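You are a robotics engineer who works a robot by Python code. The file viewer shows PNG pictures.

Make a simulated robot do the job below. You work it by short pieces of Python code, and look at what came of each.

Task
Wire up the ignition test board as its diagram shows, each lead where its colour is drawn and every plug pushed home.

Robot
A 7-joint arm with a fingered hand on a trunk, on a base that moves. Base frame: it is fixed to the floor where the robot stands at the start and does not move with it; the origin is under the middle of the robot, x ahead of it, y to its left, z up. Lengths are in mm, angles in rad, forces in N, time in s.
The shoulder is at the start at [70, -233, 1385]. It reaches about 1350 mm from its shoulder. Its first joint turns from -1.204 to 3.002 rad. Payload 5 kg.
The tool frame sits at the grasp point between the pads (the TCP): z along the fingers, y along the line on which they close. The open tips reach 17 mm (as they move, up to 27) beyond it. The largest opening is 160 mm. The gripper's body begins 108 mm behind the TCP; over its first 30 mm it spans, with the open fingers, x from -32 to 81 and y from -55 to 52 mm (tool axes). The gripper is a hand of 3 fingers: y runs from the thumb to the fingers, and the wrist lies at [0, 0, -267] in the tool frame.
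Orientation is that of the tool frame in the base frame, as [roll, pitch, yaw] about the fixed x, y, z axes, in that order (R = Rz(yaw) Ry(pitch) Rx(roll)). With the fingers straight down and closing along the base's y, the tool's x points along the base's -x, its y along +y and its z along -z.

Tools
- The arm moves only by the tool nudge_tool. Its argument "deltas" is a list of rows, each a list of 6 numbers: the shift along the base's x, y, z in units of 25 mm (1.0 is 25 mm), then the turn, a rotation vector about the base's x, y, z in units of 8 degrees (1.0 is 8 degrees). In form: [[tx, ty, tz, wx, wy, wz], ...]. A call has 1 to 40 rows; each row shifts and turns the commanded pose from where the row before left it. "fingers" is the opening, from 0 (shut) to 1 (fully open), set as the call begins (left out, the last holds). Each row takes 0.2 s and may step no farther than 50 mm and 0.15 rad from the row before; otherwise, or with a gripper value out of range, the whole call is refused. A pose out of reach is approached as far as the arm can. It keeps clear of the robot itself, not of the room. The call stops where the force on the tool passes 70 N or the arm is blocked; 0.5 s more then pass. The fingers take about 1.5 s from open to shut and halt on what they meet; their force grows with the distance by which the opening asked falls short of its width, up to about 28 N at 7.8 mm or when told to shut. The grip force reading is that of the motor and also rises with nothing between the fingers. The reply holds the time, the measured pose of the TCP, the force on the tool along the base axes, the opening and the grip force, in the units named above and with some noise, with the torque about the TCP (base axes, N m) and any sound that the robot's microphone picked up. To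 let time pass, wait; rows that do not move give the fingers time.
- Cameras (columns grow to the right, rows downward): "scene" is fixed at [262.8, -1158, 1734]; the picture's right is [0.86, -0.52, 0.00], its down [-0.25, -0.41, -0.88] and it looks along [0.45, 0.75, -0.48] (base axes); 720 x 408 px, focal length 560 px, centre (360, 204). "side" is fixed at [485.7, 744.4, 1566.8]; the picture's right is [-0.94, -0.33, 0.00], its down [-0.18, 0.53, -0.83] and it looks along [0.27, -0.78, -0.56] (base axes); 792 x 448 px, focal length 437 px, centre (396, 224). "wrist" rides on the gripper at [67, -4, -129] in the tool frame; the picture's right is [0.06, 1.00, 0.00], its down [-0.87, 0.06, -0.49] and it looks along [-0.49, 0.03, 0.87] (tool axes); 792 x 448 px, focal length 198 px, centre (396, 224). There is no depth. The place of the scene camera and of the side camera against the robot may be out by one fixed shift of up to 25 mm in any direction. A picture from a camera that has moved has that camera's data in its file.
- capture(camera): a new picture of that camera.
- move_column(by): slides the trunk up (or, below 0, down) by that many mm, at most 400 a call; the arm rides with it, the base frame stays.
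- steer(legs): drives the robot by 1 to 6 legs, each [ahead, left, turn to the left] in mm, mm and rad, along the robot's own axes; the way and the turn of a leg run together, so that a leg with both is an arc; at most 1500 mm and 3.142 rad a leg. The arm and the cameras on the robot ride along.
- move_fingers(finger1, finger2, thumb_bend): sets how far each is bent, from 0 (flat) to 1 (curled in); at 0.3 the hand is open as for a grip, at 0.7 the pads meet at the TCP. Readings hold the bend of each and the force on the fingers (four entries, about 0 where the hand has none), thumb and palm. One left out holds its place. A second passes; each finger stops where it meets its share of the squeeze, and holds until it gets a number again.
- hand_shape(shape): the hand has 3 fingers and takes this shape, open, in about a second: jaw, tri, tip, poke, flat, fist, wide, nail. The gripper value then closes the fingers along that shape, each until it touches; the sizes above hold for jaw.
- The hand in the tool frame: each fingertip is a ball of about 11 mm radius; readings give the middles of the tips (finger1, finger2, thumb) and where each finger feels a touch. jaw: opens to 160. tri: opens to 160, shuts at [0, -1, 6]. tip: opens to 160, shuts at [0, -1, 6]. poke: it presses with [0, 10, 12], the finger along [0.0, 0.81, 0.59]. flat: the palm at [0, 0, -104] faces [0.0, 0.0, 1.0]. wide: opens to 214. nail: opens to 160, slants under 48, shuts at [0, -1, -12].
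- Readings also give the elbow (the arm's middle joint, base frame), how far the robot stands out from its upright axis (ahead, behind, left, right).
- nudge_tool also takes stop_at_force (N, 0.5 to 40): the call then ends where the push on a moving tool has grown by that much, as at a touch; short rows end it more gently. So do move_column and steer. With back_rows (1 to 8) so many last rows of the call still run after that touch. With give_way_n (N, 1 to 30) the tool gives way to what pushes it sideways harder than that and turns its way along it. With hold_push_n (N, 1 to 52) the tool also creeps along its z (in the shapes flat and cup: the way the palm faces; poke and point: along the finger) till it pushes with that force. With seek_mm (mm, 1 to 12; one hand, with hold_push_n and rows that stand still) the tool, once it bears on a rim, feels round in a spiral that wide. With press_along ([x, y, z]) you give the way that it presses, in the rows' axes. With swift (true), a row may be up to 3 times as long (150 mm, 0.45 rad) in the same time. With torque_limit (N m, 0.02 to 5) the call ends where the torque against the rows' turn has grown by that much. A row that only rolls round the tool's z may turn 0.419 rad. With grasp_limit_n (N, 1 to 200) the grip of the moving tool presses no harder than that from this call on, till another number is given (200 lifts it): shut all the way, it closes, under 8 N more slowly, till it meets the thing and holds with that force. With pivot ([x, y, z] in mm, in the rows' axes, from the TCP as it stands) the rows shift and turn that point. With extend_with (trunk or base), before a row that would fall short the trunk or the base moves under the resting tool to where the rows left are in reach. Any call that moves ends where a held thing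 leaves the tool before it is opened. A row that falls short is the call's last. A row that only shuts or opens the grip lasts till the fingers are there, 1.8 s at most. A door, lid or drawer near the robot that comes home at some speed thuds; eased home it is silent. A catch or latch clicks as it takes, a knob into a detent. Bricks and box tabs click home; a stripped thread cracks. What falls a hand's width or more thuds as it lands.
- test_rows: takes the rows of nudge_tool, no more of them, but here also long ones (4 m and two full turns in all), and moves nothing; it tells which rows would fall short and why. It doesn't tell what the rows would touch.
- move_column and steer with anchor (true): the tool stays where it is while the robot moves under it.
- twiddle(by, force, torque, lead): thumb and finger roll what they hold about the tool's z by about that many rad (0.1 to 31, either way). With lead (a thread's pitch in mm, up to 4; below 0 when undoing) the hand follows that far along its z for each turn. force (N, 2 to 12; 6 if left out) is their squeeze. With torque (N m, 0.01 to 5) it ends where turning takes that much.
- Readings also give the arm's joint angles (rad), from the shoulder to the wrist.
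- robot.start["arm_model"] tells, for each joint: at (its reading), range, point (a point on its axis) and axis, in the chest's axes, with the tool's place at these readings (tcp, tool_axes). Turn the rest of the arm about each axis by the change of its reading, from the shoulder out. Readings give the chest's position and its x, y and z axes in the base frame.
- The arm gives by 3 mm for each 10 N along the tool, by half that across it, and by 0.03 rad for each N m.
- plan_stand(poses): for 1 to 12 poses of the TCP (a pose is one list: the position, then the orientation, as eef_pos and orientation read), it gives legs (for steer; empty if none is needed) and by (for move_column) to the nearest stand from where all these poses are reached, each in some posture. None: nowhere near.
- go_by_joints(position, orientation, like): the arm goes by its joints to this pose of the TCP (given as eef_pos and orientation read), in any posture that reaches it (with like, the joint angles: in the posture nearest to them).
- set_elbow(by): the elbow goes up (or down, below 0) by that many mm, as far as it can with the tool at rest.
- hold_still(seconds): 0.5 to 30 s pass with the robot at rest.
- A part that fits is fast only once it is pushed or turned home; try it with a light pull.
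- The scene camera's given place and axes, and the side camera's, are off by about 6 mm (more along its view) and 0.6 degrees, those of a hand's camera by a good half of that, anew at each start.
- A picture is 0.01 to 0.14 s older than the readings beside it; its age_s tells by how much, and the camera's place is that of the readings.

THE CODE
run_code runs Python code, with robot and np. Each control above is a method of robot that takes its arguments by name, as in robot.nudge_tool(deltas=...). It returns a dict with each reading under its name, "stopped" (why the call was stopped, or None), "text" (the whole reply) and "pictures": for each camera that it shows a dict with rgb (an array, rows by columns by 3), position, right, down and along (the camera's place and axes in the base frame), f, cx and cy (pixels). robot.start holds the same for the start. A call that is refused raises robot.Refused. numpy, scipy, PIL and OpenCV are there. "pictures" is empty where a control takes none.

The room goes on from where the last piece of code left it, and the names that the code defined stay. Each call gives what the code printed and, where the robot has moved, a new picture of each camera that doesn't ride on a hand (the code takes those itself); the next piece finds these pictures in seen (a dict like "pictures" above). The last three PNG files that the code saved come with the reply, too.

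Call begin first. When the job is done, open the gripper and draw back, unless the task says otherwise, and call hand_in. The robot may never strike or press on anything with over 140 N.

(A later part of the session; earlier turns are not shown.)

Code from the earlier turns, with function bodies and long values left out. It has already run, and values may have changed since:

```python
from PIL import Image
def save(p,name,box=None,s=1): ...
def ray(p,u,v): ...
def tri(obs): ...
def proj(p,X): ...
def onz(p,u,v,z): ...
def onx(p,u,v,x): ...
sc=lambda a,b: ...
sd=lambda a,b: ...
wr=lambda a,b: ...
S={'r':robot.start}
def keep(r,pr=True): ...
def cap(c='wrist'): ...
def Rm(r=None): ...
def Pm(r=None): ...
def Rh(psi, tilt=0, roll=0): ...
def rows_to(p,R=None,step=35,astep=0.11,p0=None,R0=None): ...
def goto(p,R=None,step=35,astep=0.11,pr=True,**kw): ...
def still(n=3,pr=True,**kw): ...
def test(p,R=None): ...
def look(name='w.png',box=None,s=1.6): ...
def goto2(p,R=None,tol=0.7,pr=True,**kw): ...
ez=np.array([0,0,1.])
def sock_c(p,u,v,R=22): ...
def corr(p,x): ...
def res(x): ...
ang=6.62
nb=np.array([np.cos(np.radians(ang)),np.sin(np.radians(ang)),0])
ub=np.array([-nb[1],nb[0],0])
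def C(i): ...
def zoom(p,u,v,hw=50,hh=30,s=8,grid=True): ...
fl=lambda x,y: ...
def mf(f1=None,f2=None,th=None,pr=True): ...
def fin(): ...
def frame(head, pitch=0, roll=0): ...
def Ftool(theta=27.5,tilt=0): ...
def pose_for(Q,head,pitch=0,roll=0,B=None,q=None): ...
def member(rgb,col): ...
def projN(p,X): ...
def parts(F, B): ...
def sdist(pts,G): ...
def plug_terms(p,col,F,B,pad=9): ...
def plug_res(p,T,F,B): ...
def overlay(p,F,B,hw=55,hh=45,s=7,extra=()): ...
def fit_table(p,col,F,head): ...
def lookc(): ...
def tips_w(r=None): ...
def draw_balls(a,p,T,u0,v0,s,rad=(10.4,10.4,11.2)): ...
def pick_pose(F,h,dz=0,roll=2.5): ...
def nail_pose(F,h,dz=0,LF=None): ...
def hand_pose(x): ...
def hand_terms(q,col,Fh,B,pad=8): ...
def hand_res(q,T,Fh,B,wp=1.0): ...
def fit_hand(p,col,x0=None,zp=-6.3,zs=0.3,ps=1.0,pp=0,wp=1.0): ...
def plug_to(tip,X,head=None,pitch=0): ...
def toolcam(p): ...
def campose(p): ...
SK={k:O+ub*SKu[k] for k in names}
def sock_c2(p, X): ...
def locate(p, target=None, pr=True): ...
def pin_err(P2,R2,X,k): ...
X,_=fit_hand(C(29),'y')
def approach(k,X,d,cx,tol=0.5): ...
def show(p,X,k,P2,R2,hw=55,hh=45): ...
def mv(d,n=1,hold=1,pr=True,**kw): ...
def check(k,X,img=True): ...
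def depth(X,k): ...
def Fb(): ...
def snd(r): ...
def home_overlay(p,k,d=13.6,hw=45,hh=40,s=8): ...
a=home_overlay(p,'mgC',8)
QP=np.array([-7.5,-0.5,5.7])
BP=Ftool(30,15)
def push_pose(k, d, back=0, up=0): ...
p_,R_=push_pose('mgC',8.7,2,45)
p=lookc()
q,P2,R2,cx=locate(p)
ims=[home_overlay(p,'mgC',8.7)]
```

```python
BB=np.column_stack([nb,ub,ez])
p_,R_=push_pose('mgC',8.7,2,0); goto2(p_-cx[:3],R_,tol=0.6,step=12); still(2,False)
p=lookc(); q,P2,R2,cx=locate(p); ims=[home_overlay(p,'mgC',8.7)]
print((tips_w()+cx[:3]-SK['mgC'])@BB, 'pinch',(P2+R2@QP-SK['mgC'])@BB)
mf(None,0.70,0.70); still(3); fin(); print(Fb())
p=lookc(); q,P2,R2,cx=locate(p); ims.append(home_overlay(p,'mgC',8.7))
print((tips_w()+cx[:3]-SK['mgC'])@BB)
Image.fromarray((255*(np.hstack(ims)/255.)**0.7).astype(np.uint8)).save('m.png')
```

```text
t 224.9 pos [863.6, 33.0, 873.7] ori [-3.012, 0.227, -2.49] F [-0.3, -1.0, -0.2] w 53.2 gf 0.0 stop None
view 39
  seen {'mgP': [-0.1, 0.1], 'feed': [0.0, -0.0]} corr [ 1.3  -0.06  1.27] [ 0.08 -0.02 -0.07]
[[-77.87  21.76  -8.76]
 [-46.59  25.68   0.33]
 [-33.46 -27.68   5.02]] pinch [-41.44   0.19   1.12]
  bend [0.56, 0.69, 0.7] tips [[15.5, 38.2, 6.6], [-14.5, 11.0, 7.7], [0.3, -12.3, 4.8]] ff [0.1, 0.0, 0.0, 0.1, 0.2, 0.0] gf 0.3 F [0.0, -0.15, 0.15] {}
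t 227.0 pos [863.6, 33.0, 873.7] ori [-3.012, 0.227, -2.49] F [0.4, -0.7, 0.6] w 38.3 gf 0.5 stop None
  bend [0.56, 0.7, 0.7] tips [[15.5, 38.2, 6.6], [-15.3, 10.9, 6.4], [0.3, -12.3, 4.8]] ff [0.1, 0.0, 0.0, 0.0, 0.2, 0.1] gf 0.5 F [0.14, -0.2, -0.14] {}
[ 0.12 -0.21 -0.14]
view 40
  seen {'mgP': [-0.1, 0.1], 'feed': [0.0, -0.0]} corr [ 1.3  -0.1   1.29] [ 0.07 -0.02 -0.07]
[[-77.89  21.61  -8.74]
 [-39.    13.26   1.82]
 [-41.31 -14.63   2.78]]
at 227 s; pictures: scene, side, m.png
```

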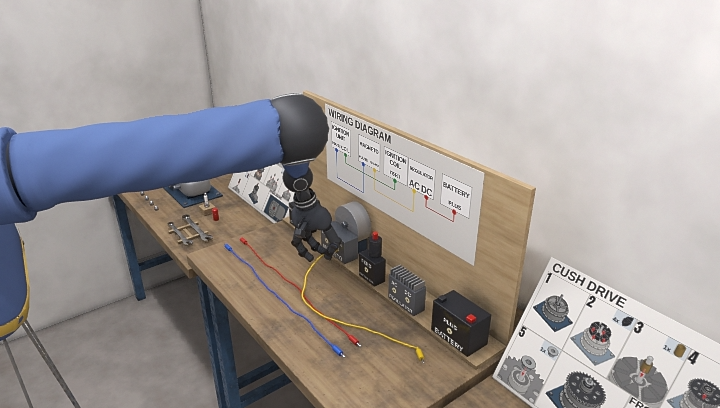

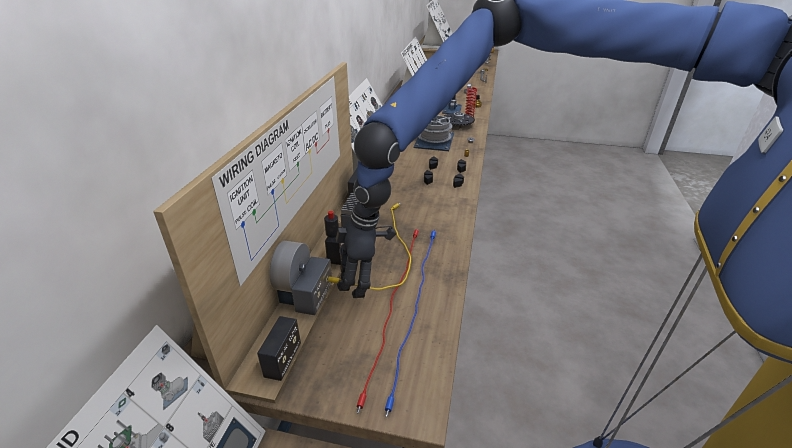

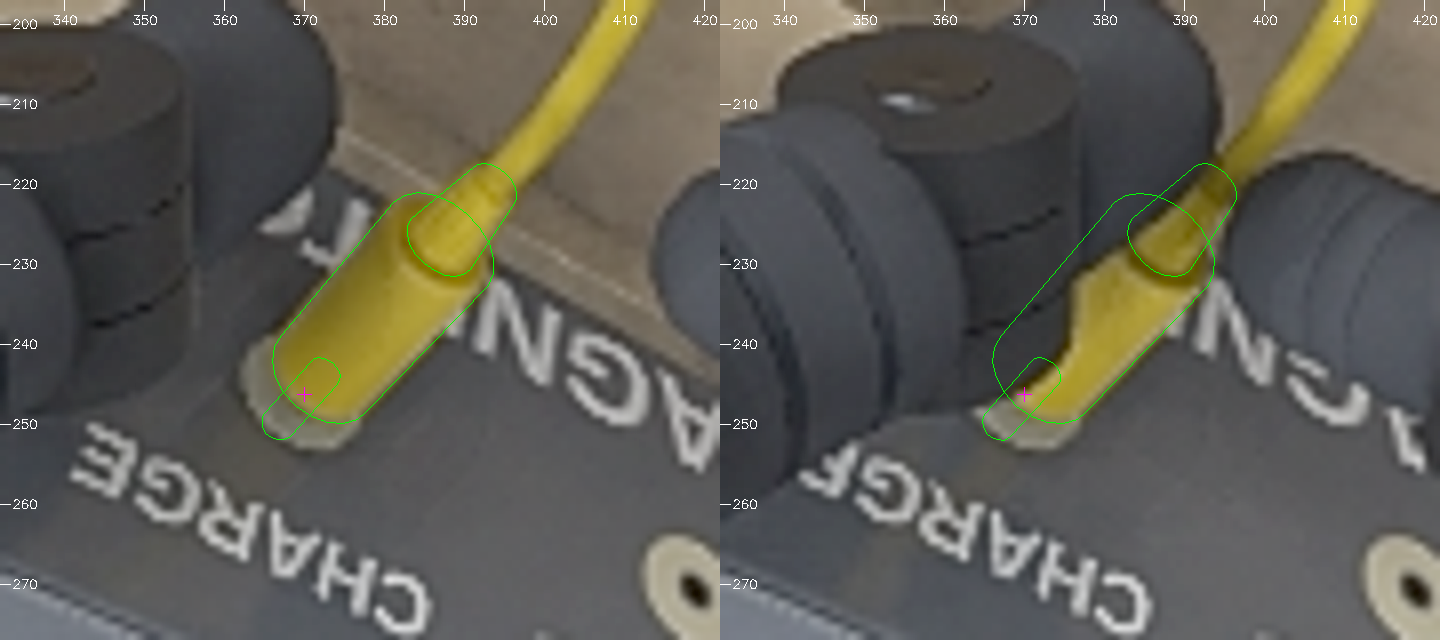

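```python
def pinch_rel(k,cx=None): return (Pm()+Rm()@QP+(0 if cx is None else cx[:3])-SK[k])@BB
def touch_rel(k,cx):
    return [None if t is None else np.round((Pm()+Rm()@np.array(t)+cx[:3]-SK[k])@BB,1).tolist() for t in S['r'].get('touch',[])]
mv([1,0.3,-1.8],1,2); print(pinch_rel('mgC',cx),Fb())
for i in range(12):
    r=mv([1.2,0,0],1,3,pr=False); snd(r)
    print(pinch_rel('mgC',cx),Fb(),r['finger forces'],r['bend'],touch_rel('mgC',cx))
    if Fb()[0]<-19: break
p=lookc(); a=home_overlay(p,'mgC',13.6)
Image.fromarray((255*(a/255.)**0.7).astype(np.uint8)).save('m.png')
```

```text
t 227.7 pos [864.5, 34.1, 871.4] ori [-3.012, 0.227, -2.49] F [-0.6, -0.6, 0.3] w 38.1 gf 0.1 stop None
[-39.21   0.48  -0.12] [-0.53 -0.43  0.25]
[-38.14  -0.75  -0.02] [-0.24 -0.65  0.49] [0.0, 0.0, 0.1, 0.0, 0.4, 0.0] [0.56, 0.7, 0.7] [None, None, [-36.8, -4.3, 0.2]]
[-37.52  -0.62   1.18] [-0.41 -0.6   0.25] [0.0, 0.9, 0.0, 0.0, 1.4, 0.1] [0.56, 0.7, 0.7] [None, [-31.8, 4.4, 1.5], [-35.2, -3.7, 1.3]]
[-35.56  -1.16   1.18] [-1.22 -1.19  0.86] [0.0, 1.6, 0.0, 0.0, 2.5, 0.0] [0.56, 0.7, 0.7] [None, [-29.9, 5.6, 1.1], [-32.4, -4.9, 0.8]]
[-35.27  -1.09   1.36] [-3.86 -0.12 -0.17] [0.0, 2.1, 0.1, 0.0, 3.0, 0.1] [0.56, 0.7, 0.7] [None, [-29.2, 5.2, 1.2], [-31.6, -6.0, 0.6]]
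[-35.07  -1.11   0.96] [-4.54 -0.73  0.7 ] [0.1, 2.6, 0.0, 0.1, 3.3, 0.0] [0.56, 0.7, 0.7] [None, [-28.4, 4.3, 1.4], [-31.8, -5.6, 0.7]]
[-32.07  -0.45   0.58] [-3.78 -0.19  0.19] [0.0, 2.2, 0.0, 0.0, 1.3, 0.0] [0.56, 0.7, 0.66] [None, [-28.7, 4.5, 1.2], [-27.5, -7.6, 2.8]]
[-32.46  -1.34   0.87] [-1.84 -1.7   0.13] [0.0, 5.9, 0.0, 0.1, 7.7, 0.0] [0.56, 0.69, 0.7] [None, [-29.6, 6.2, 1.2], [-30.3, -6.2, 0.8]]
[-32.09  -1.46   2.06] [-3.45 -1.13 -0.01] [0.0, 5.7, 0.0, 0.1, 5.8, 0.1] [0.56, 0.69, 0.68] [None, [-29.7, 6.1, 1.4], [-30.1, -7.6, 3.6]]
[-29.89   0.1   -0.14] [-5.3  -1.73  0.18] [0.0, 5.5, 0.0, 0.1, 6.3, 0.0] [0.56, 0.68, 0.7] [None, [-29.5, 7.8, -0.3], [-28.9, -4.9, 0.9]]
[-29.64   0.57  -0.14] [-4.9  -1.1   0.28] [0.0, 7.4, 0.0, 0.0, 8.1, 0.1] [0.56, 0.69, 0.69] [None, [-28.6, 7.8, 0.9], [-29.8, -3.7, 2.2]]
[-28.81  -1.03   0.69] [-7.84 -0.83 -0.02] [0.0, 8.0, 0.0, 0.0, 9.1, 0.1] [0.56, 0.69, 0.69] [None, [-29.1, 5.9, 1.6], [-29.0, -6.5, 3.0]]
[-27.21  -0.91   1.15] [-9.63 -1.56  0.04] [0.1, 8.1, 0.0, 0.0, 9.8, 0.0] [0.56, 0.69, 0.69] [None, [-26.6, 6.9, 1.7], [-27.5, -5.9, 3.1]]
view 41
at 240 s; pictures: scene, side, m.png
```

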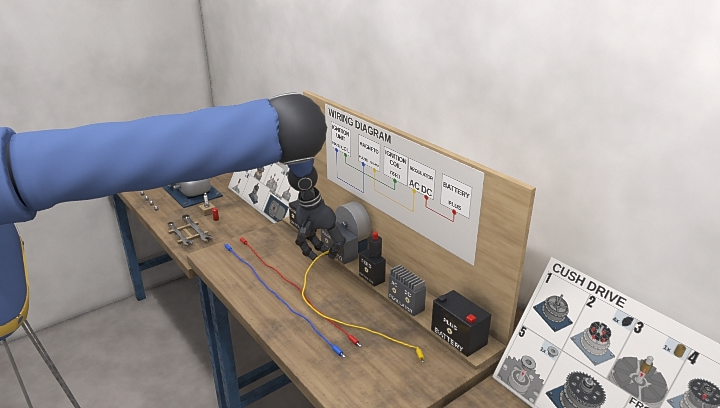

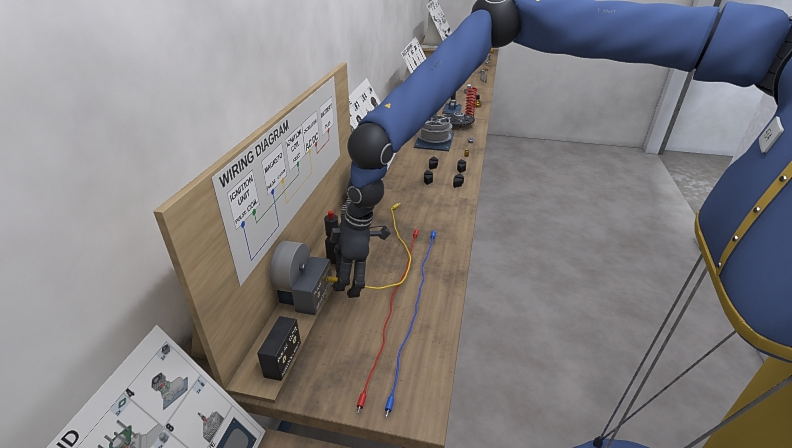

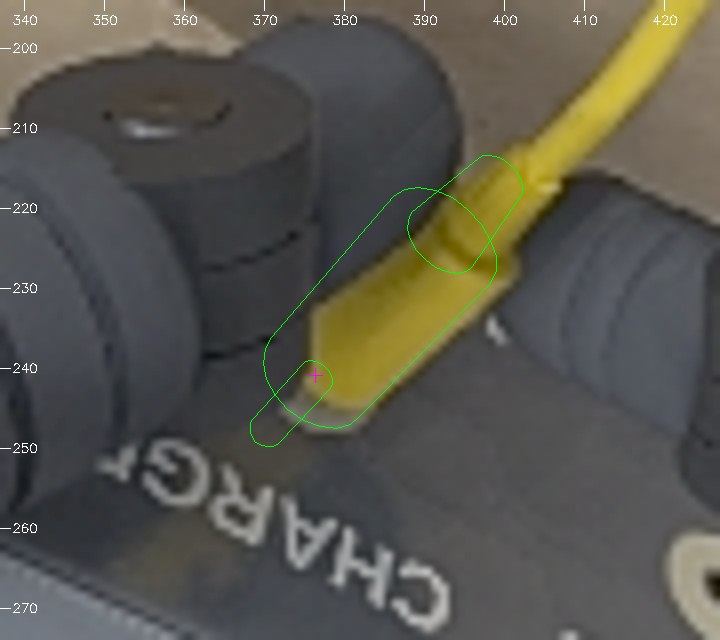

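```python
mv([-2,0,0],1,0); mf(0.56,0.62,0.62); mv([-15,0,50],4,0)
def top_view(k,hh=25,side=0,first=True):
    R_=Rh(ang+180); p_=SK[k]-nb*70+ez*hh+ub*side
    if first:
        pm=SK[k]-nb*110+ez*70
        goto(pm,Rh(ang+60),pr=False); goto(pm,Rh(ang+130),pr=False); goto(pm,R_,pr=False)
    r=goto2(p_,R_); still(2,False); return lookc()
p=top_view('mgC',30)
print(S['r']['joint angles'],S['r']['elbow'])
u,v=proj(p,SK['mgC']); a=zoom(p,u,v+10,40,35,10); b=overlay(p,SK['mgC'],frame(ang),40,35,10,extra=[SK['mgC'],SK['mgP']])
Image.fromarray(np.hstack([a,b])).save('m.png'); save(p,'w.png',None,1.6)
```

```text
t 240.8 pos [876.3, 34.3, 872.5] ori [-3.011, 0.223, -2.487] F [-6.0, -2.5, -0.1] w 38.4 gf 9.1 stop None
  bend [0.56, 0.62, 0.62] tips [[15.5, 38.2, 6.6], [-14.7, 26.5, 6.3], [-0.4, -28.4, 3.1]] ff [0.0, 0.0, 0.0, 0.0, 0.0, 0.1] gf 0.0 F [-1.6, -0.77, 0.14] {}
t 243.1 pos [861.4, 32.6, 923.2] ori [-3.008, 0.226, -2.486] F [0.0, 0.4, 0.4] w 53.2 gf 0.2 stop None
t 252.4 pos [842.6, 32.4, 899.3] ori [-3.14, 0.002, 0.115] F [-0.4, -0.1, 0.2] w 53.2 gf 0.1 stop None
view 42
[1.775, 0.124, -2.222, 1.424, -0.972, 0.283, -1.934] [624.9, -271.7, 1479.9]
at 253 s; pictures: scene, side, m.png, w.png
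```

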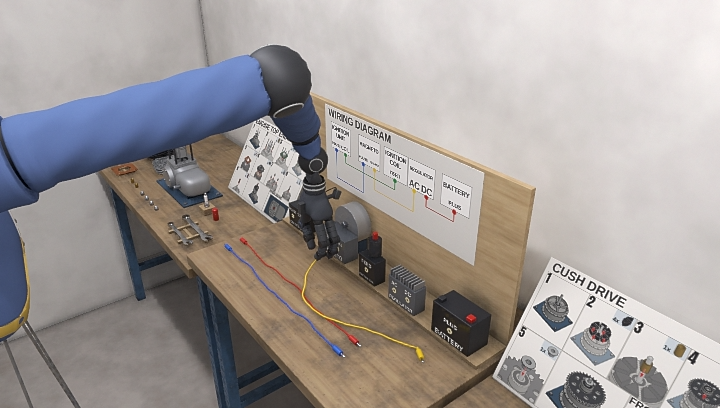

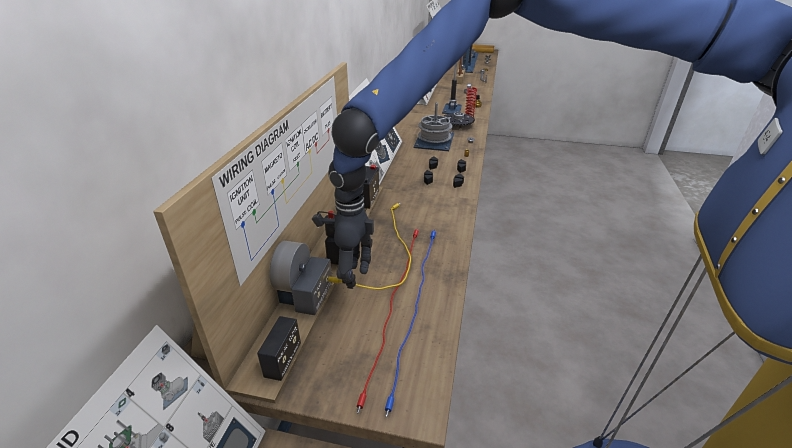

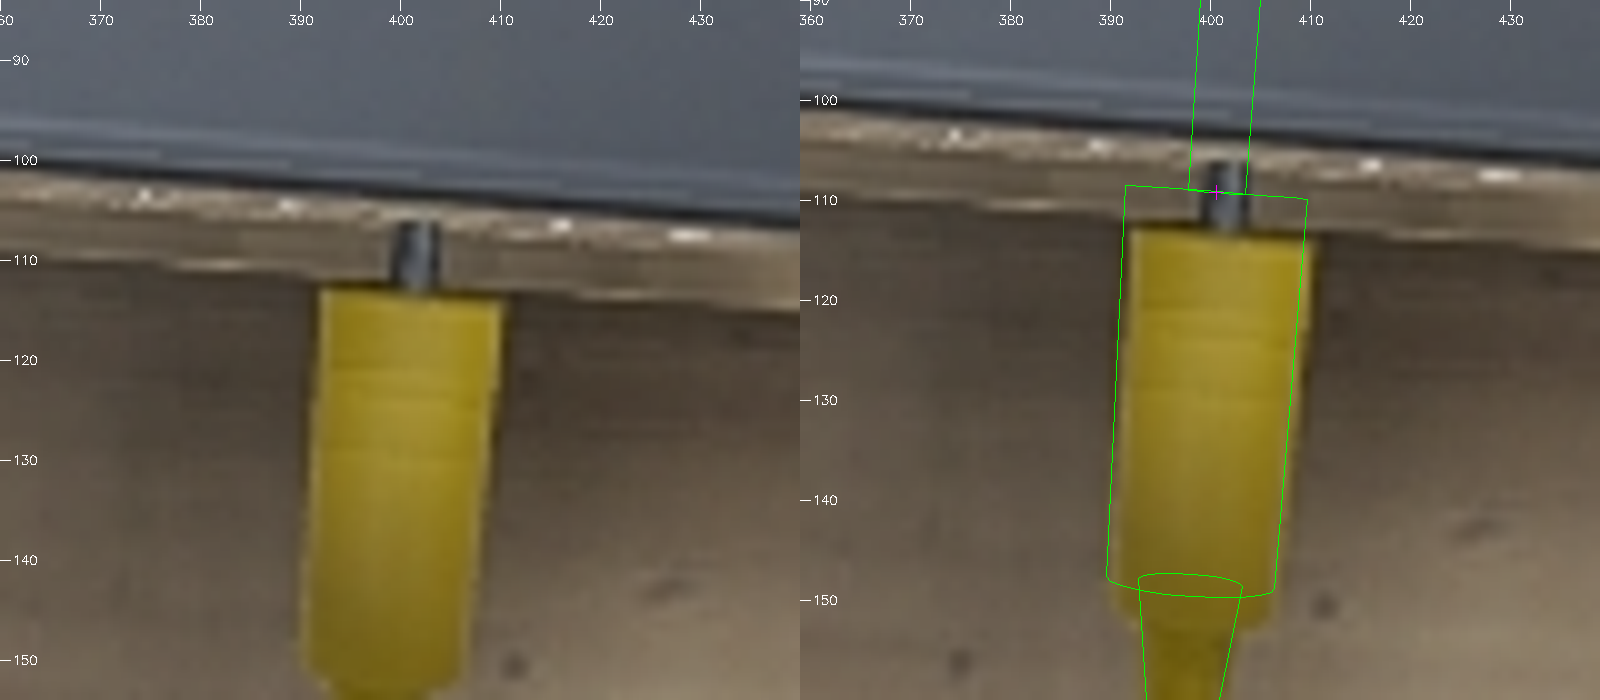

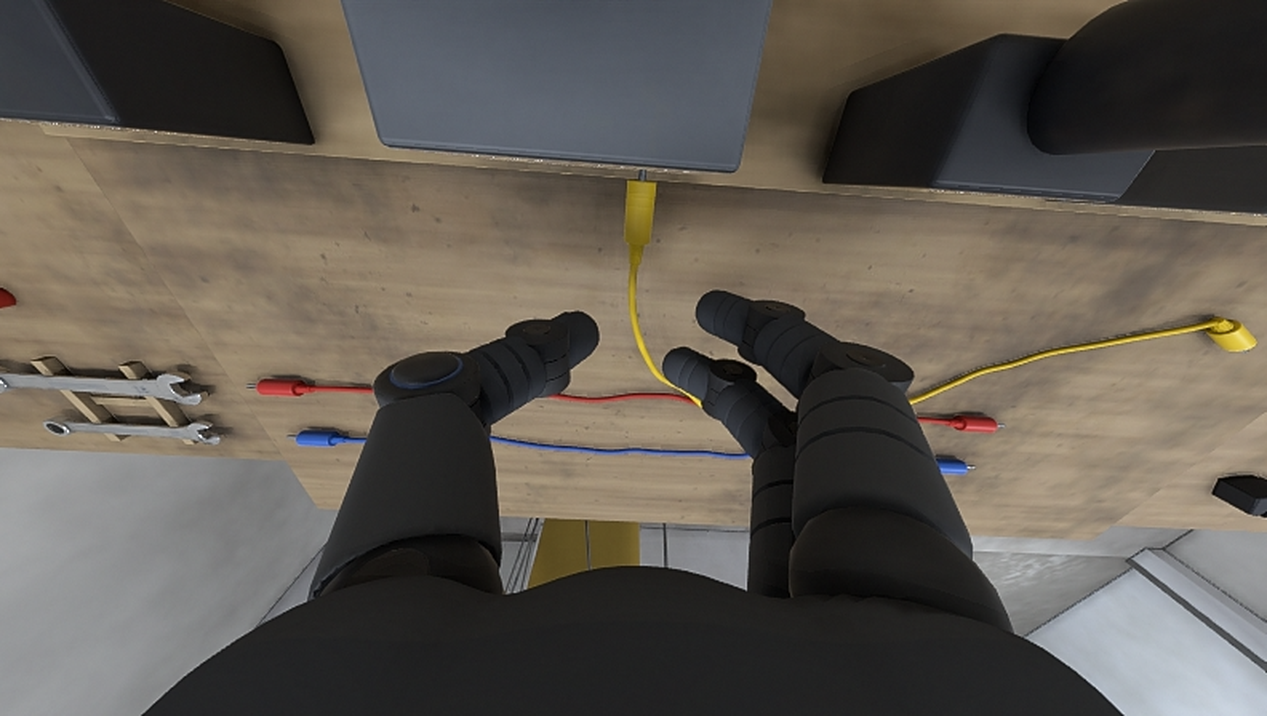

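```python
pm=SK['mgC']-nb*120+ez*80
goto(pm,Rh(ang+180),pr=False); goto(pm,Rh(ang+110),pr=False); goto(pm,Rh(ang+40),pr=False)
keep(robot.hand_shape(shape='jaw')); 
BP=Ftool(31,45); QP=np.array([-7.5,-0.5,5.7])
p_,R_=push_pose('mgC',9,20,50); goto(p_,R_,fingers=0.3); still(3); fin()
p_,R_=push_pose('mgC',9,2,25); goto2(p_,R_); still(2,False)
p=lookc(); q,P2,R2,cx=locate(p); print((tips_w()+cx[:3]-SK['mgC'])@BB)
save(p,'w.png',None,1.6); print(S['r']['elbow'],S['r']['joint angles'])
```

```text
t 260.6 pos [792.0, 27.7, 950.0] ori [3.14, 0.001, -2.327] F [0.3, -0.8, -0.2] w 159.4 gf 0.0 stop None
t 262.8 pos [846.0, 30.2, 919.4] ori [-2.664, 0.655, -2.318] F [-0.1, 0.1, 0.3] w 48.4 gf 0.0 stop None
t 263.5 pos [844.9, 31.3, 919.8] ori [-2.664, 0.655, -2.316] F [0.2, -0.2, 0.4] w 49.2 gf 0.1 stop None
  bend [0.58, 0.58, 0.58] tips [[15.2, 33.8, 6.3], [-14.9, 33.4, 6.2], [0.5, -35.5, 3.7]] ff [0.1, 0.0, 0.0, 0.1, 0.0, 0.0] gf 0.1 F [-0.2, -0.06, 0.01] {}
t 266.4 pos [864.1, 34.6, 893.3] ori [-2.66, 0.655, -2.317] F [-0.2, -0.1, 0.4] w 49.0 gf 0.0 stop None
view 43
  seen {'feed': [0.0, 0.0]} corr [ 0.23  0.71 -0.1 ] [0.01 0.   0.03]
[[-65.52  19.54  -1.9 ]
 [-47.36  34.75  16.67]
 [-33.25 -32.21  34.23]]
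[614.4, -372.6, 1388.5] [1.604, 0.307, -2.105, 1.801, -0.813, -0.852, 0.688]
at 267 s; pictures: scene, side, w.png
```

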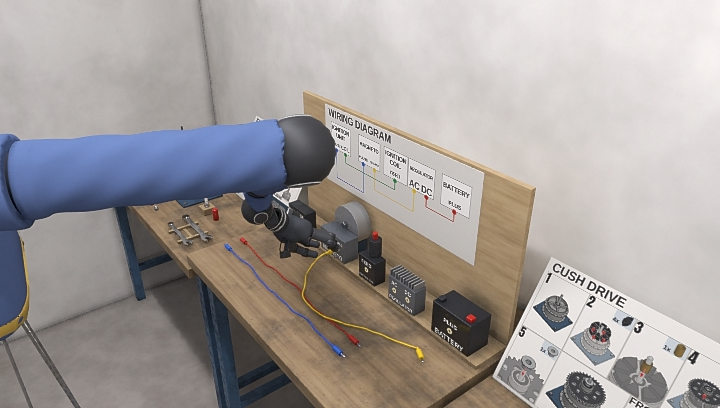

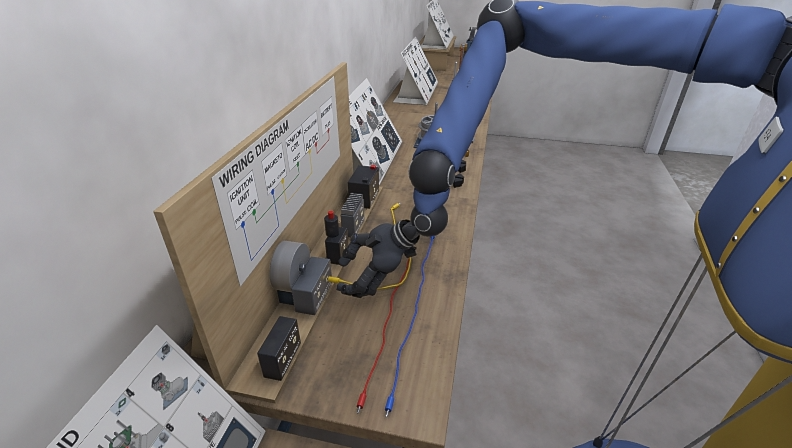

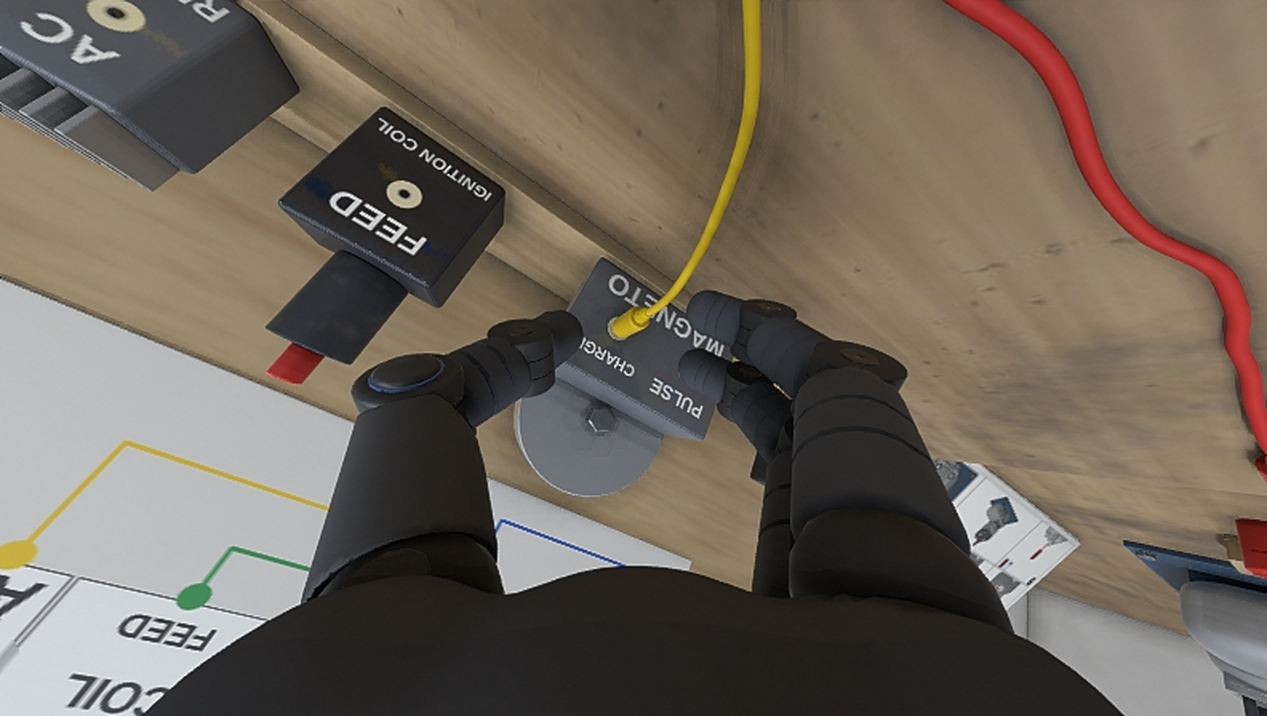

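```python
p_,R_=push_pose('mgC',9,0.5,0); goto2(p_-cx[:3],R_,tol=0.6,step=10); still(2,False)
p=lookc(); q,P2,R2,cx=locate(p); print((tips_w()+cx[:3]-SK['mgC'])@BB,'pinch',(P2+R2@QP-SK['mgC'])@BB); fin()
a=home_overlay(p,'mgC',9,55,45,8)
Image.fromarray((255*(a/255.)**0.7).astype(np.uint8)).save('m.png')
```

```text
t 269.9 pos [865.5, 32.9, 869.3] ori [-2.666, 0.653, -2.321] F [-0.1, -0.4, -0.1] w 49.0 gf 0.0 stop None
view 44
  seen {'AC': [0.1, -0.0], 'mgP': [0.1, 0.1], 'feed': [-0.1, -0.0]} corr [-0.52 -0.45  0.4 ] [0.15 0.01 0.09]
[[-65.14  16.9  -25.57]
 [-46.83  32.02  -7.06]
 [-33.05 -35.01  10.5 ]] pinch [-38.77   0.91   0.71]
  bend [0.58, 0.58, 0.58] tips [[15.2, 33.8, 6.3], [-14.9, 33.4, 6.2], [0.5, -35.5, 3.7]] ff [0.0, 0.0, 0.0, 0.0, 0.0, 0.1] gf 0.0 F [0.13, -0.05, -0.27] {}
at 270 s; pictures: scene, side, m.png
```

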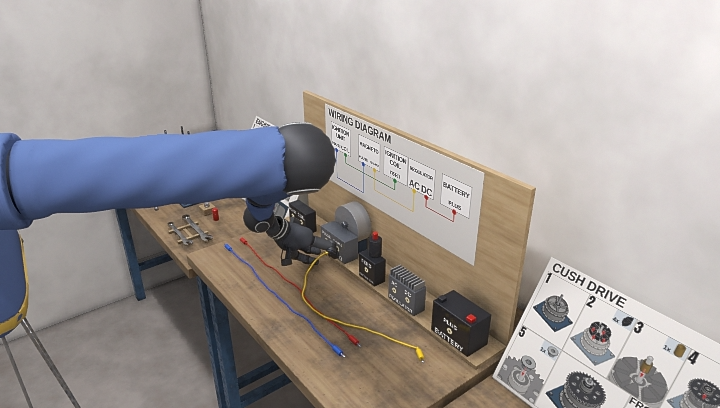

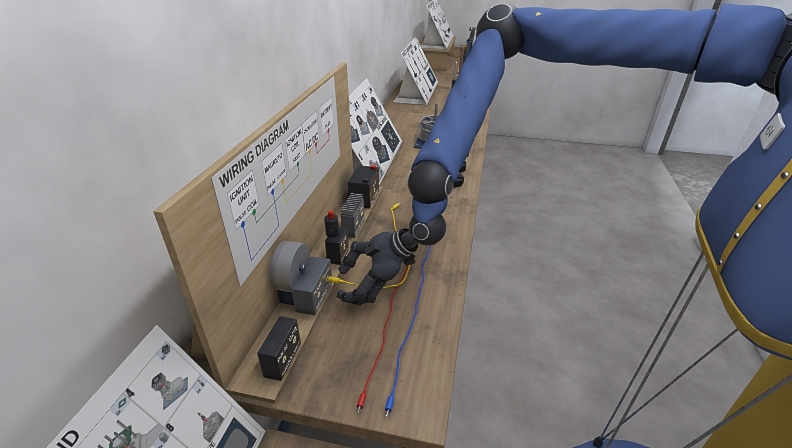

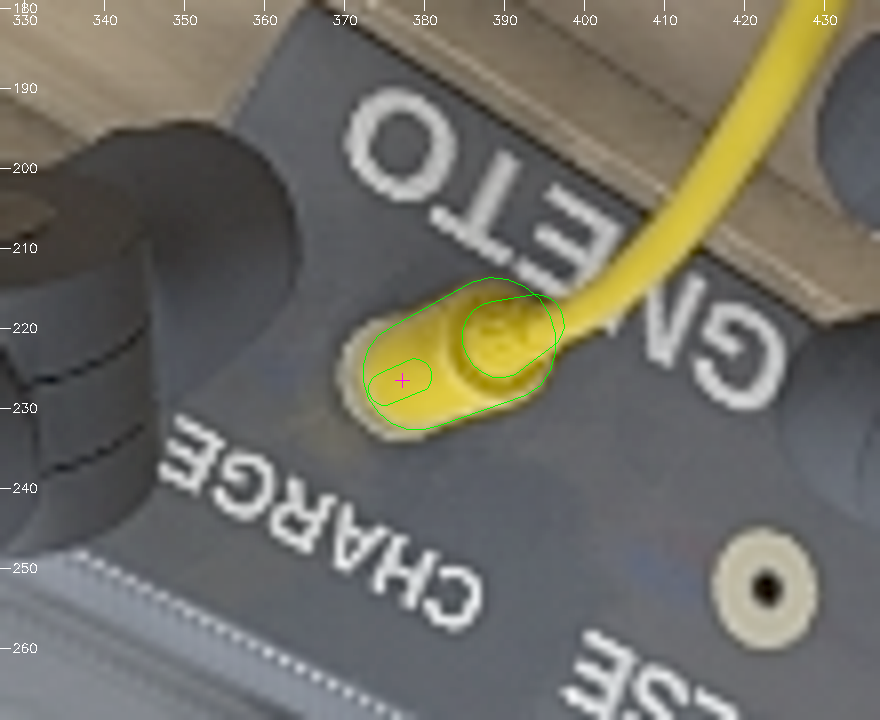

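```python
r=still(6,fingers=0,grasp_limit_n=10); fin(); print(Fb(),touch_rel('mgC',cx))
r=still(5,fingers=0,grasp_limit_n=200); fin(); print(Fb(),touch_rel('mgC',cx))
p=lookc(); a=home_overlay(p,'mgC',9,55,45,8)
Image.fromarray((255*(a/255.)**0.7).astype(np.uint8)).save('m.png')
```

```text
t 273.4 pos [865.8, 32.8, 869.1] ori [-2.664, 0.652, -2.322] F [0.8, 0.0, 0.2] w 0.0 gf 10.3 stop None
  bend [0.73, 0.7, 0.7] tips [[15.6, 1.5, 4.5], [-14.7, 8.5, 6.7], [-0.2, -9.7, 4.8]] ff [0.1, 5.5, 0.0, 0.0, 6.3, 0.1] gf 10.3 F [0.26, -0.18, 0.19] {'touch': [None, [-12.6, 2.2, 7.6], [-4.6, -2.9, 5.0]]}
[ 0.24 -0.21  0.19] [None, [-35.7, 3.9, 1.9], [-40.5, -4.5, 0.8]]
t 274.5 pos [866.0, 32.9, 869.3] ori [-2.668, 0.652, -2.319] F [2.2, -0.5, -0.6] w 0.0 gf 27.9 stop None
  bend [0.74, 0.7, 0.7] tips [[15.3, -2.4, 3.6], [-14.7, 8.5, 6.7], [0.3, -8.5, 4.2]] ff [0.0, 13.9, 0.1, 0.0, 19.1, 0.0] gf 27.9 F [1.67, -0.69, -0.03] {'touch': [None, [-12.2, 1.7, 8.0], [-2.1, -1.5, 4.3]]}
[ 1.58 -0.88 -0.03] [None, [-35.3, 3.4, 1.8], [-42.8, -4.5, -0.6]]
view 45
at 275 s; pictures: scene, side, m.png
```

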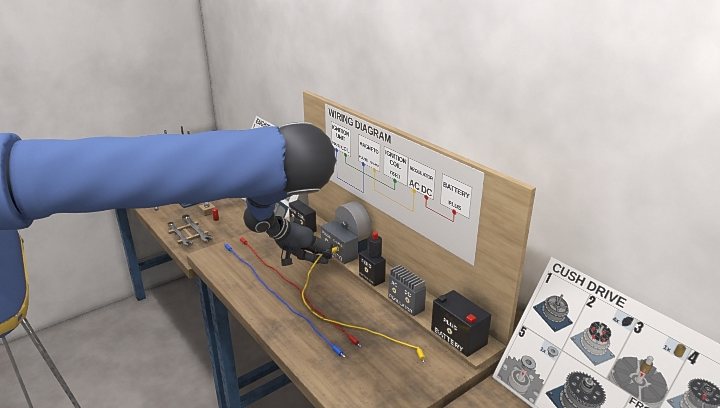

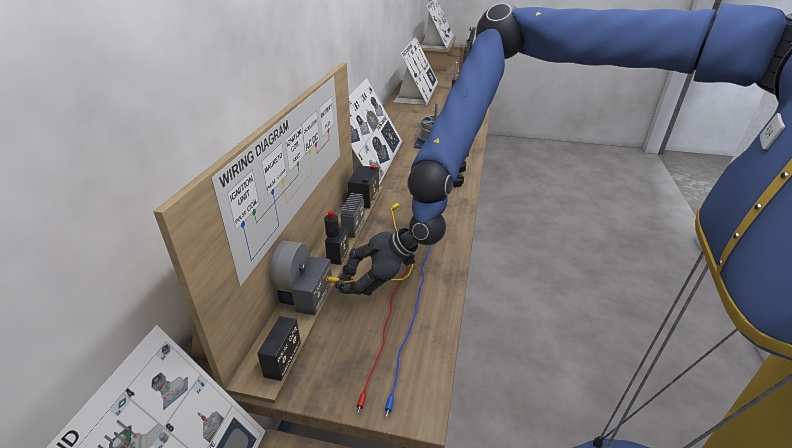

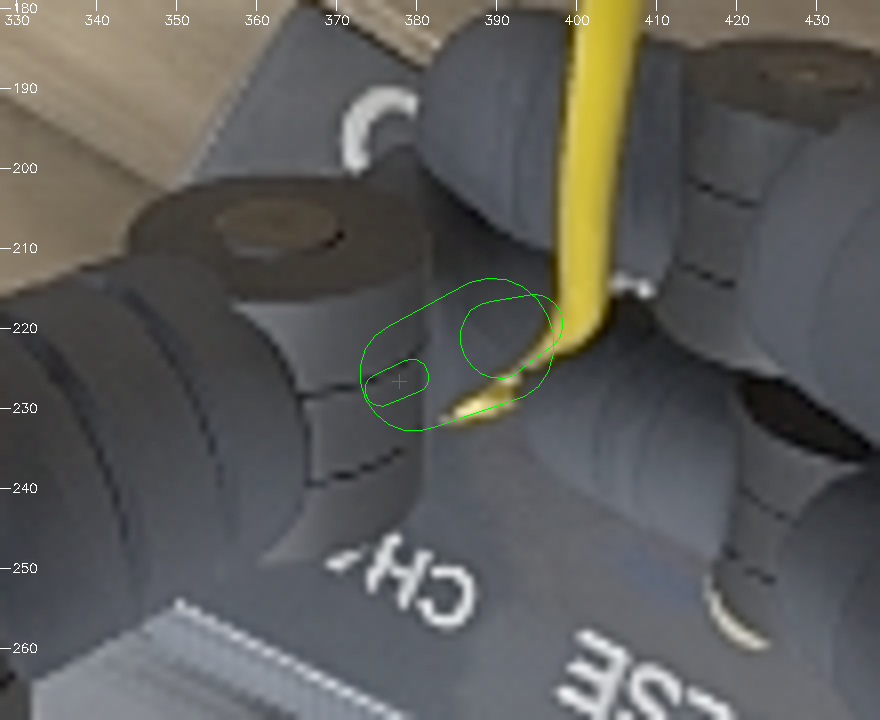

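```python
for i in range(16):
    r=mv([1.3,0,0],1,3,pr=False); snd(r)
    print(pinch_rel('mgC',cx),Fb(),r['finger forces'],r['bend'],touch_rel('mgC',cx))
    if Fb()[0]<-28 or pinch_rel('mgC',cx)[0]>-24: break
p=lookc(); a=home_overlay(p,'mgC',13.6,55,45,8)
Image.fromarray((255*(a/255.)**0.7).astype(np.uint8)).save('m.png')
```

```text
[-40.04   0.16   1.55] [ 0.01 -0.28 -0.08] [0.0, 15.4, 0.0, 0.1, 19.8, 0.0] [0.74, 0.7, 0.7] [None, [-36.8, 5.0, 1.8], [-44.4, -3.8, -0.6]]
[-39.75   0.15   1.65] [-3.62  0.22  0.45] [0.0, 17.0, 0.0, 0.1, 21.2, 0.1] [0.74, 0.7, 0.7] [None, [-36.9, 5.9, 1.2], [-43.7, -3.5, 0.3]]
[-38.4    1.3    1.55] [-7.21 -0.85  0.02] [0.0, 18.2, 0.1, 0.0, 22.8, 0.0] [0.74, 0.7, 0.7] [None, [-34.6, 6.5, 1.9], [-42.1, -1.8, 0.5]]
[-38.15   1.77   1.25] [-9.38 -2.05  0.58] [0.0, 18.3, 0.1, 0.0, 24.2, 0.1] [0.74, 0.7, 0.71] [None, [-34.5, 7.4, 2.4], [-41.9, -2.0, -0.7]]
[-37.86   1.77   1.24] [-12.46  -1.79   0.2 ] [0.0, 20.5, 0.0, 0.0, 25.0, 0.0] [0.74, 0.7, 0.71] [None, [-34.6, 7.9, 1.3], [-42.4, -2.0, -0.2]]
[-37.66   0.95   1.54] [-13.6   -1.21   0.33] [0.1, 20.9, 0.0, 0.0, 24.9, 0.2] [0.74, 0.7, 0.71] [None, [-33.2, 6.7, 1.3], [-41.6, -2.8, -0.3]]
[-37.46   0.93   1.04] [-16.38  -1.54   0.78] [0.0, 21.9, 0.1, 0.0, 26.0, 0.1] [0.74, 0.7, 0.71] [None, [-32.9, 6.8, 0.4], [-41.6, -3.3, 0.2]]
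[-36.89   0.79   0.63] [-19.86  -2.54   0.48] [0.0, 22.8, 0.0, 0.1, 27.3, 0.0] [0.74, 0.7, 0.71] [None, [-32.5, 7.2, 1.3], [-40.7, -4.3, -1.0]]
[-36.7    0.67   0.62] [-21.94  -2.32   0.39] [0.1, 24.0, 0.0, 0.1, 27.2, 0.0] [0.74, 0.7, 0.71] [None, [-31.6, 7.2, 1.5], [-40.1, -3.3, -1.1]]
[-35.69   0.76   1.3 ] [-24.95  -3.07   0.59] [0.0, 25.2, 0.0, 0.1, 28.2, 0.0] [0.74, 0.7, 0.71] [None, [-30.7, 7.1, 1.4], [-39.6, -3.3, -0.5]]
[-35.48   0.84   1.1 ] [-26.86  -4.01   0.56] [0.0, 25.5, 0.1, 0.1, 29.8, 0.1] [0.74, 0.7, 0.71] [None, [-29.9, 7.4, 1.9], [-39.5, -3.4, 0.0]]
[-35.29   0.71   0.9 ] [-28.87  -4.31   0.7 ] [0.0, 26.4, 0.0, 0.1, 30.0, 0.1] [0.74, 0.7, 0.71] [None, [-30.8, 8.4, 0.7], [-39.2, -3.4, -0.1]]
view 46
at 286 s; pictures: scene, side, m.png
```

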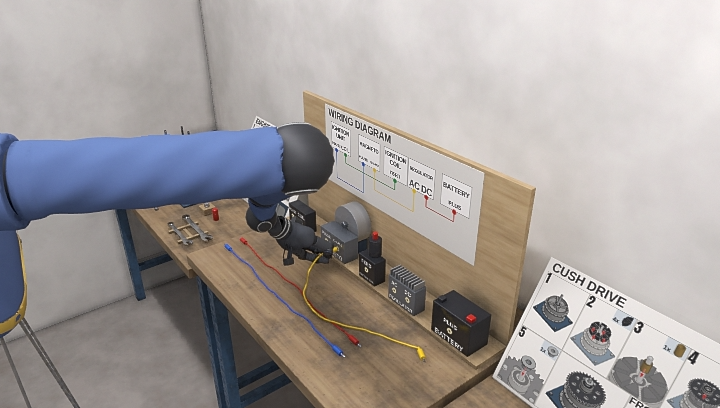

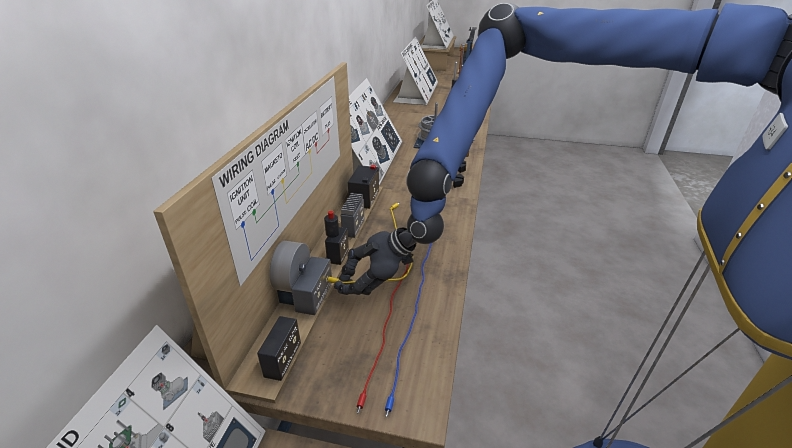

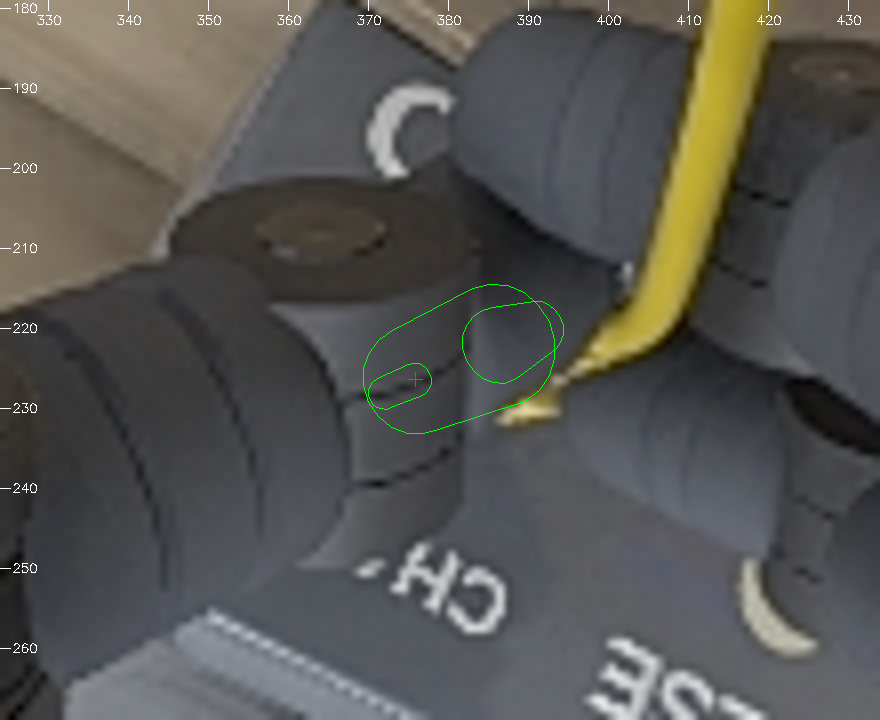

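```python
def wrench(k,cx,n=6):
    Fs=[];Ts=[]
    for i in range(n):
        r=still(2,False); snd(r); Fs.append(r.get('mean force') or r['ft_force']); Ts.append(r['wrist_torque'])
    f=np.mean(Fs,0);t=np.mean(Ts,0); rr=(SK[k]-Pm()-cx[:3])/1000
    M=(t-np.cross(rr,f))@BB
    print('  pinch',pinch_rel(k,cx),'F',f@BB,'M(mouth) Nmm',M*1000,r['finger forces'][1],r['finger forces'][4],touch_rel(k,cx))
    return f@BB,M
wrench('mgC',cx)
mv([-4,0,0],2,1,pr=False); wrench('mgC',cx)
for i in range(3):
    mv([0,-1.5,0],1,1,pr=False); f,M=wrench('mgC',cx,4)
    if abs(M[2])<0.04: break
```

```text
pinch [-35.21   0.62   0.9 ] F [-28.92  -4.03   0.68] M(mouth) Nmm [ 20.41 -38.59 407.96] 26.3 29.8 [None, [-30.5, 8.2, 1.0], [-39.7, -4.0, -0.5]]
  pinch [-35.5    0.52   1.34] F [-20.26  -2.5    0.17] M(mouth) Nmm [  2.3  -24.17 309.01] 23.7 27.3 [None, [-30.9, 7.6, 1.3], [-39.5, -3.8, -0.3]]
  pinch [-35.43   0.31   2.34] F [-20.1    0.23   0.01] M(mouth) Nmm [-16.18 -38.33 219.75] 24.8 25.5 [None, [-30.6, 7.4, 2.0], [-39.8, -3.4, 0.0]]
  pinch [-33.79  -1.19   1.64] F [-16.12   2.17   0.07] M(mouth) Nmm [ -4.7  -32.21 126.18] 24.6 23.6 [None, [-29.6, 5.5, 1.7], [-38.6, -4.9, -1.3]]
  pinch [-32.97  -0.97   1.94] F [-10.53   4.17   0.08] M(mouth) Nmm [ 10.08 -26.75  75.87] 23.9 21.6 [None, [-27.9, 6.2, 1.3], [-38.1, -4.1, -0.3]]
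at 300 s; pictures: scene, side
```

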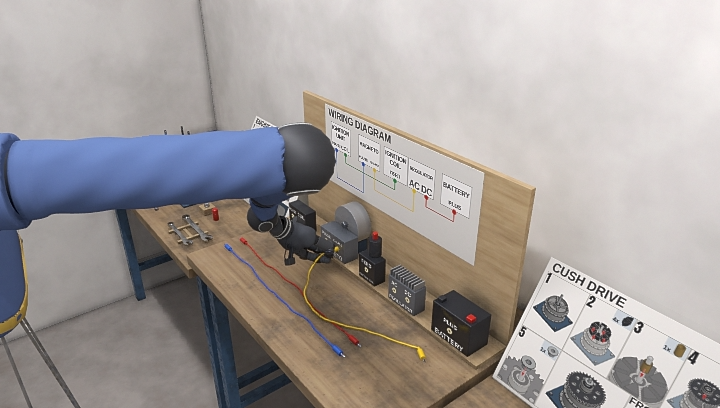

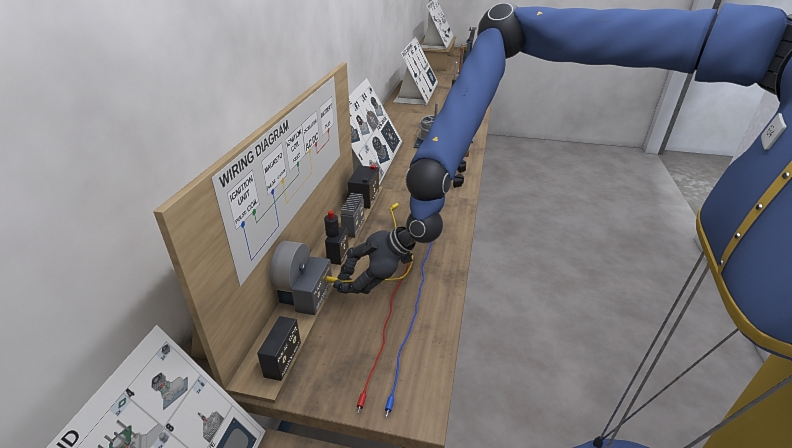

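```python
f,M=wrench('mgC',cx,4)
for i in range(10):
    dl=np.clip(-M[2]*1000/80,-1.5,1.5); dz=np.clip(M[1]*1000/120,-1,1)
    mv([1.3 if f[0]>-22 else 0,dl,dz],1,1,pr=False); f,M=wrench('mgC',cx,4)
    if f[0]<-22 and np.linalg.norm(M[1:])<0.05: break
p=lookc(); a=home_overlay(p,'mgC',13.6,55,45,8)
Image.fromarray((255*(a/255.)**0.7).astype(np.uint8)).save('m.png')
```

```text
pinch [-32.97  -0.97   1.94] F [-10.52   4.02   0.  ] M(mouth) Nmm [  1.85 -18.98  72.36] 24.0 21.6 [None, [-29.3, 6.3, 1.3], [-37.9, -4.6, -0.9]]
  pinch [-32.69  -1.19   2.12] F [-13.96   4.45   0.04] M(mouth) Nmm [-10.56 -30.81  86.56] 25.4 21.7 [None, [-25.8, 6.6, 1.9], [-37.0, -5.2, -0.8]]
  pinch [-32.74  -3.28   2.4 ] F [-16.42   4.97   0.15] M(mouth) Nmm [-31.59 -37.71  53.61] 26.7 21.5 [None, [-28.3, 5.3, 2.5], [-38.1, -8.0, -0.8]]
  pinch [-32.08  -3.55   0.92] F [-20.18   4.31   0.85] M(mouth) Nmm [  6.75  -2.11 112.47] 28.1 22.0 [None, [-26.4, 4.6, 1.3], [-38.7, -7.8, -1.0]]
  pinch [-31.65  -4.08   0.94] F [-20.26   5.98   0.79] M(mouth) Nmm [  4.65 -20.12  82.43] 29.1 20.8 [None, [-26.7, 4.7, 0.6], [-38.1, -8.0, -1.8]]
  pinch [-31.3   -4.52   0.94] F [-23.75   6.42   1.04] M(mouth) Nmm [10.09 -6.77 62.05] 30.6 20.9 [None, [-26.3, 5.4, 0.3], [-37.5, -8.8, -2.1]]
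  pinch [-31.51  -4.6    1.04] F [-25.68   6.96   0.96] M(mouth) Nmm [ 6.34  0.07 58.94] 31.4 20.6 [None, [-26.1, 5.6, 0.8], [-38.3, -8.3, -1.6]]
  pinch [-32.12  -5.41   1.24] F [-24.68   8.69   0.84] M(mouth) Nmm [ 20.64   1.75 -33.45] 31.6 19.4 [None, [-26.9, 4.3, 0.1], [-38.6, -10.0, -2.3]]
view 47
at 320 s; pictures: scene, side, m.png
```

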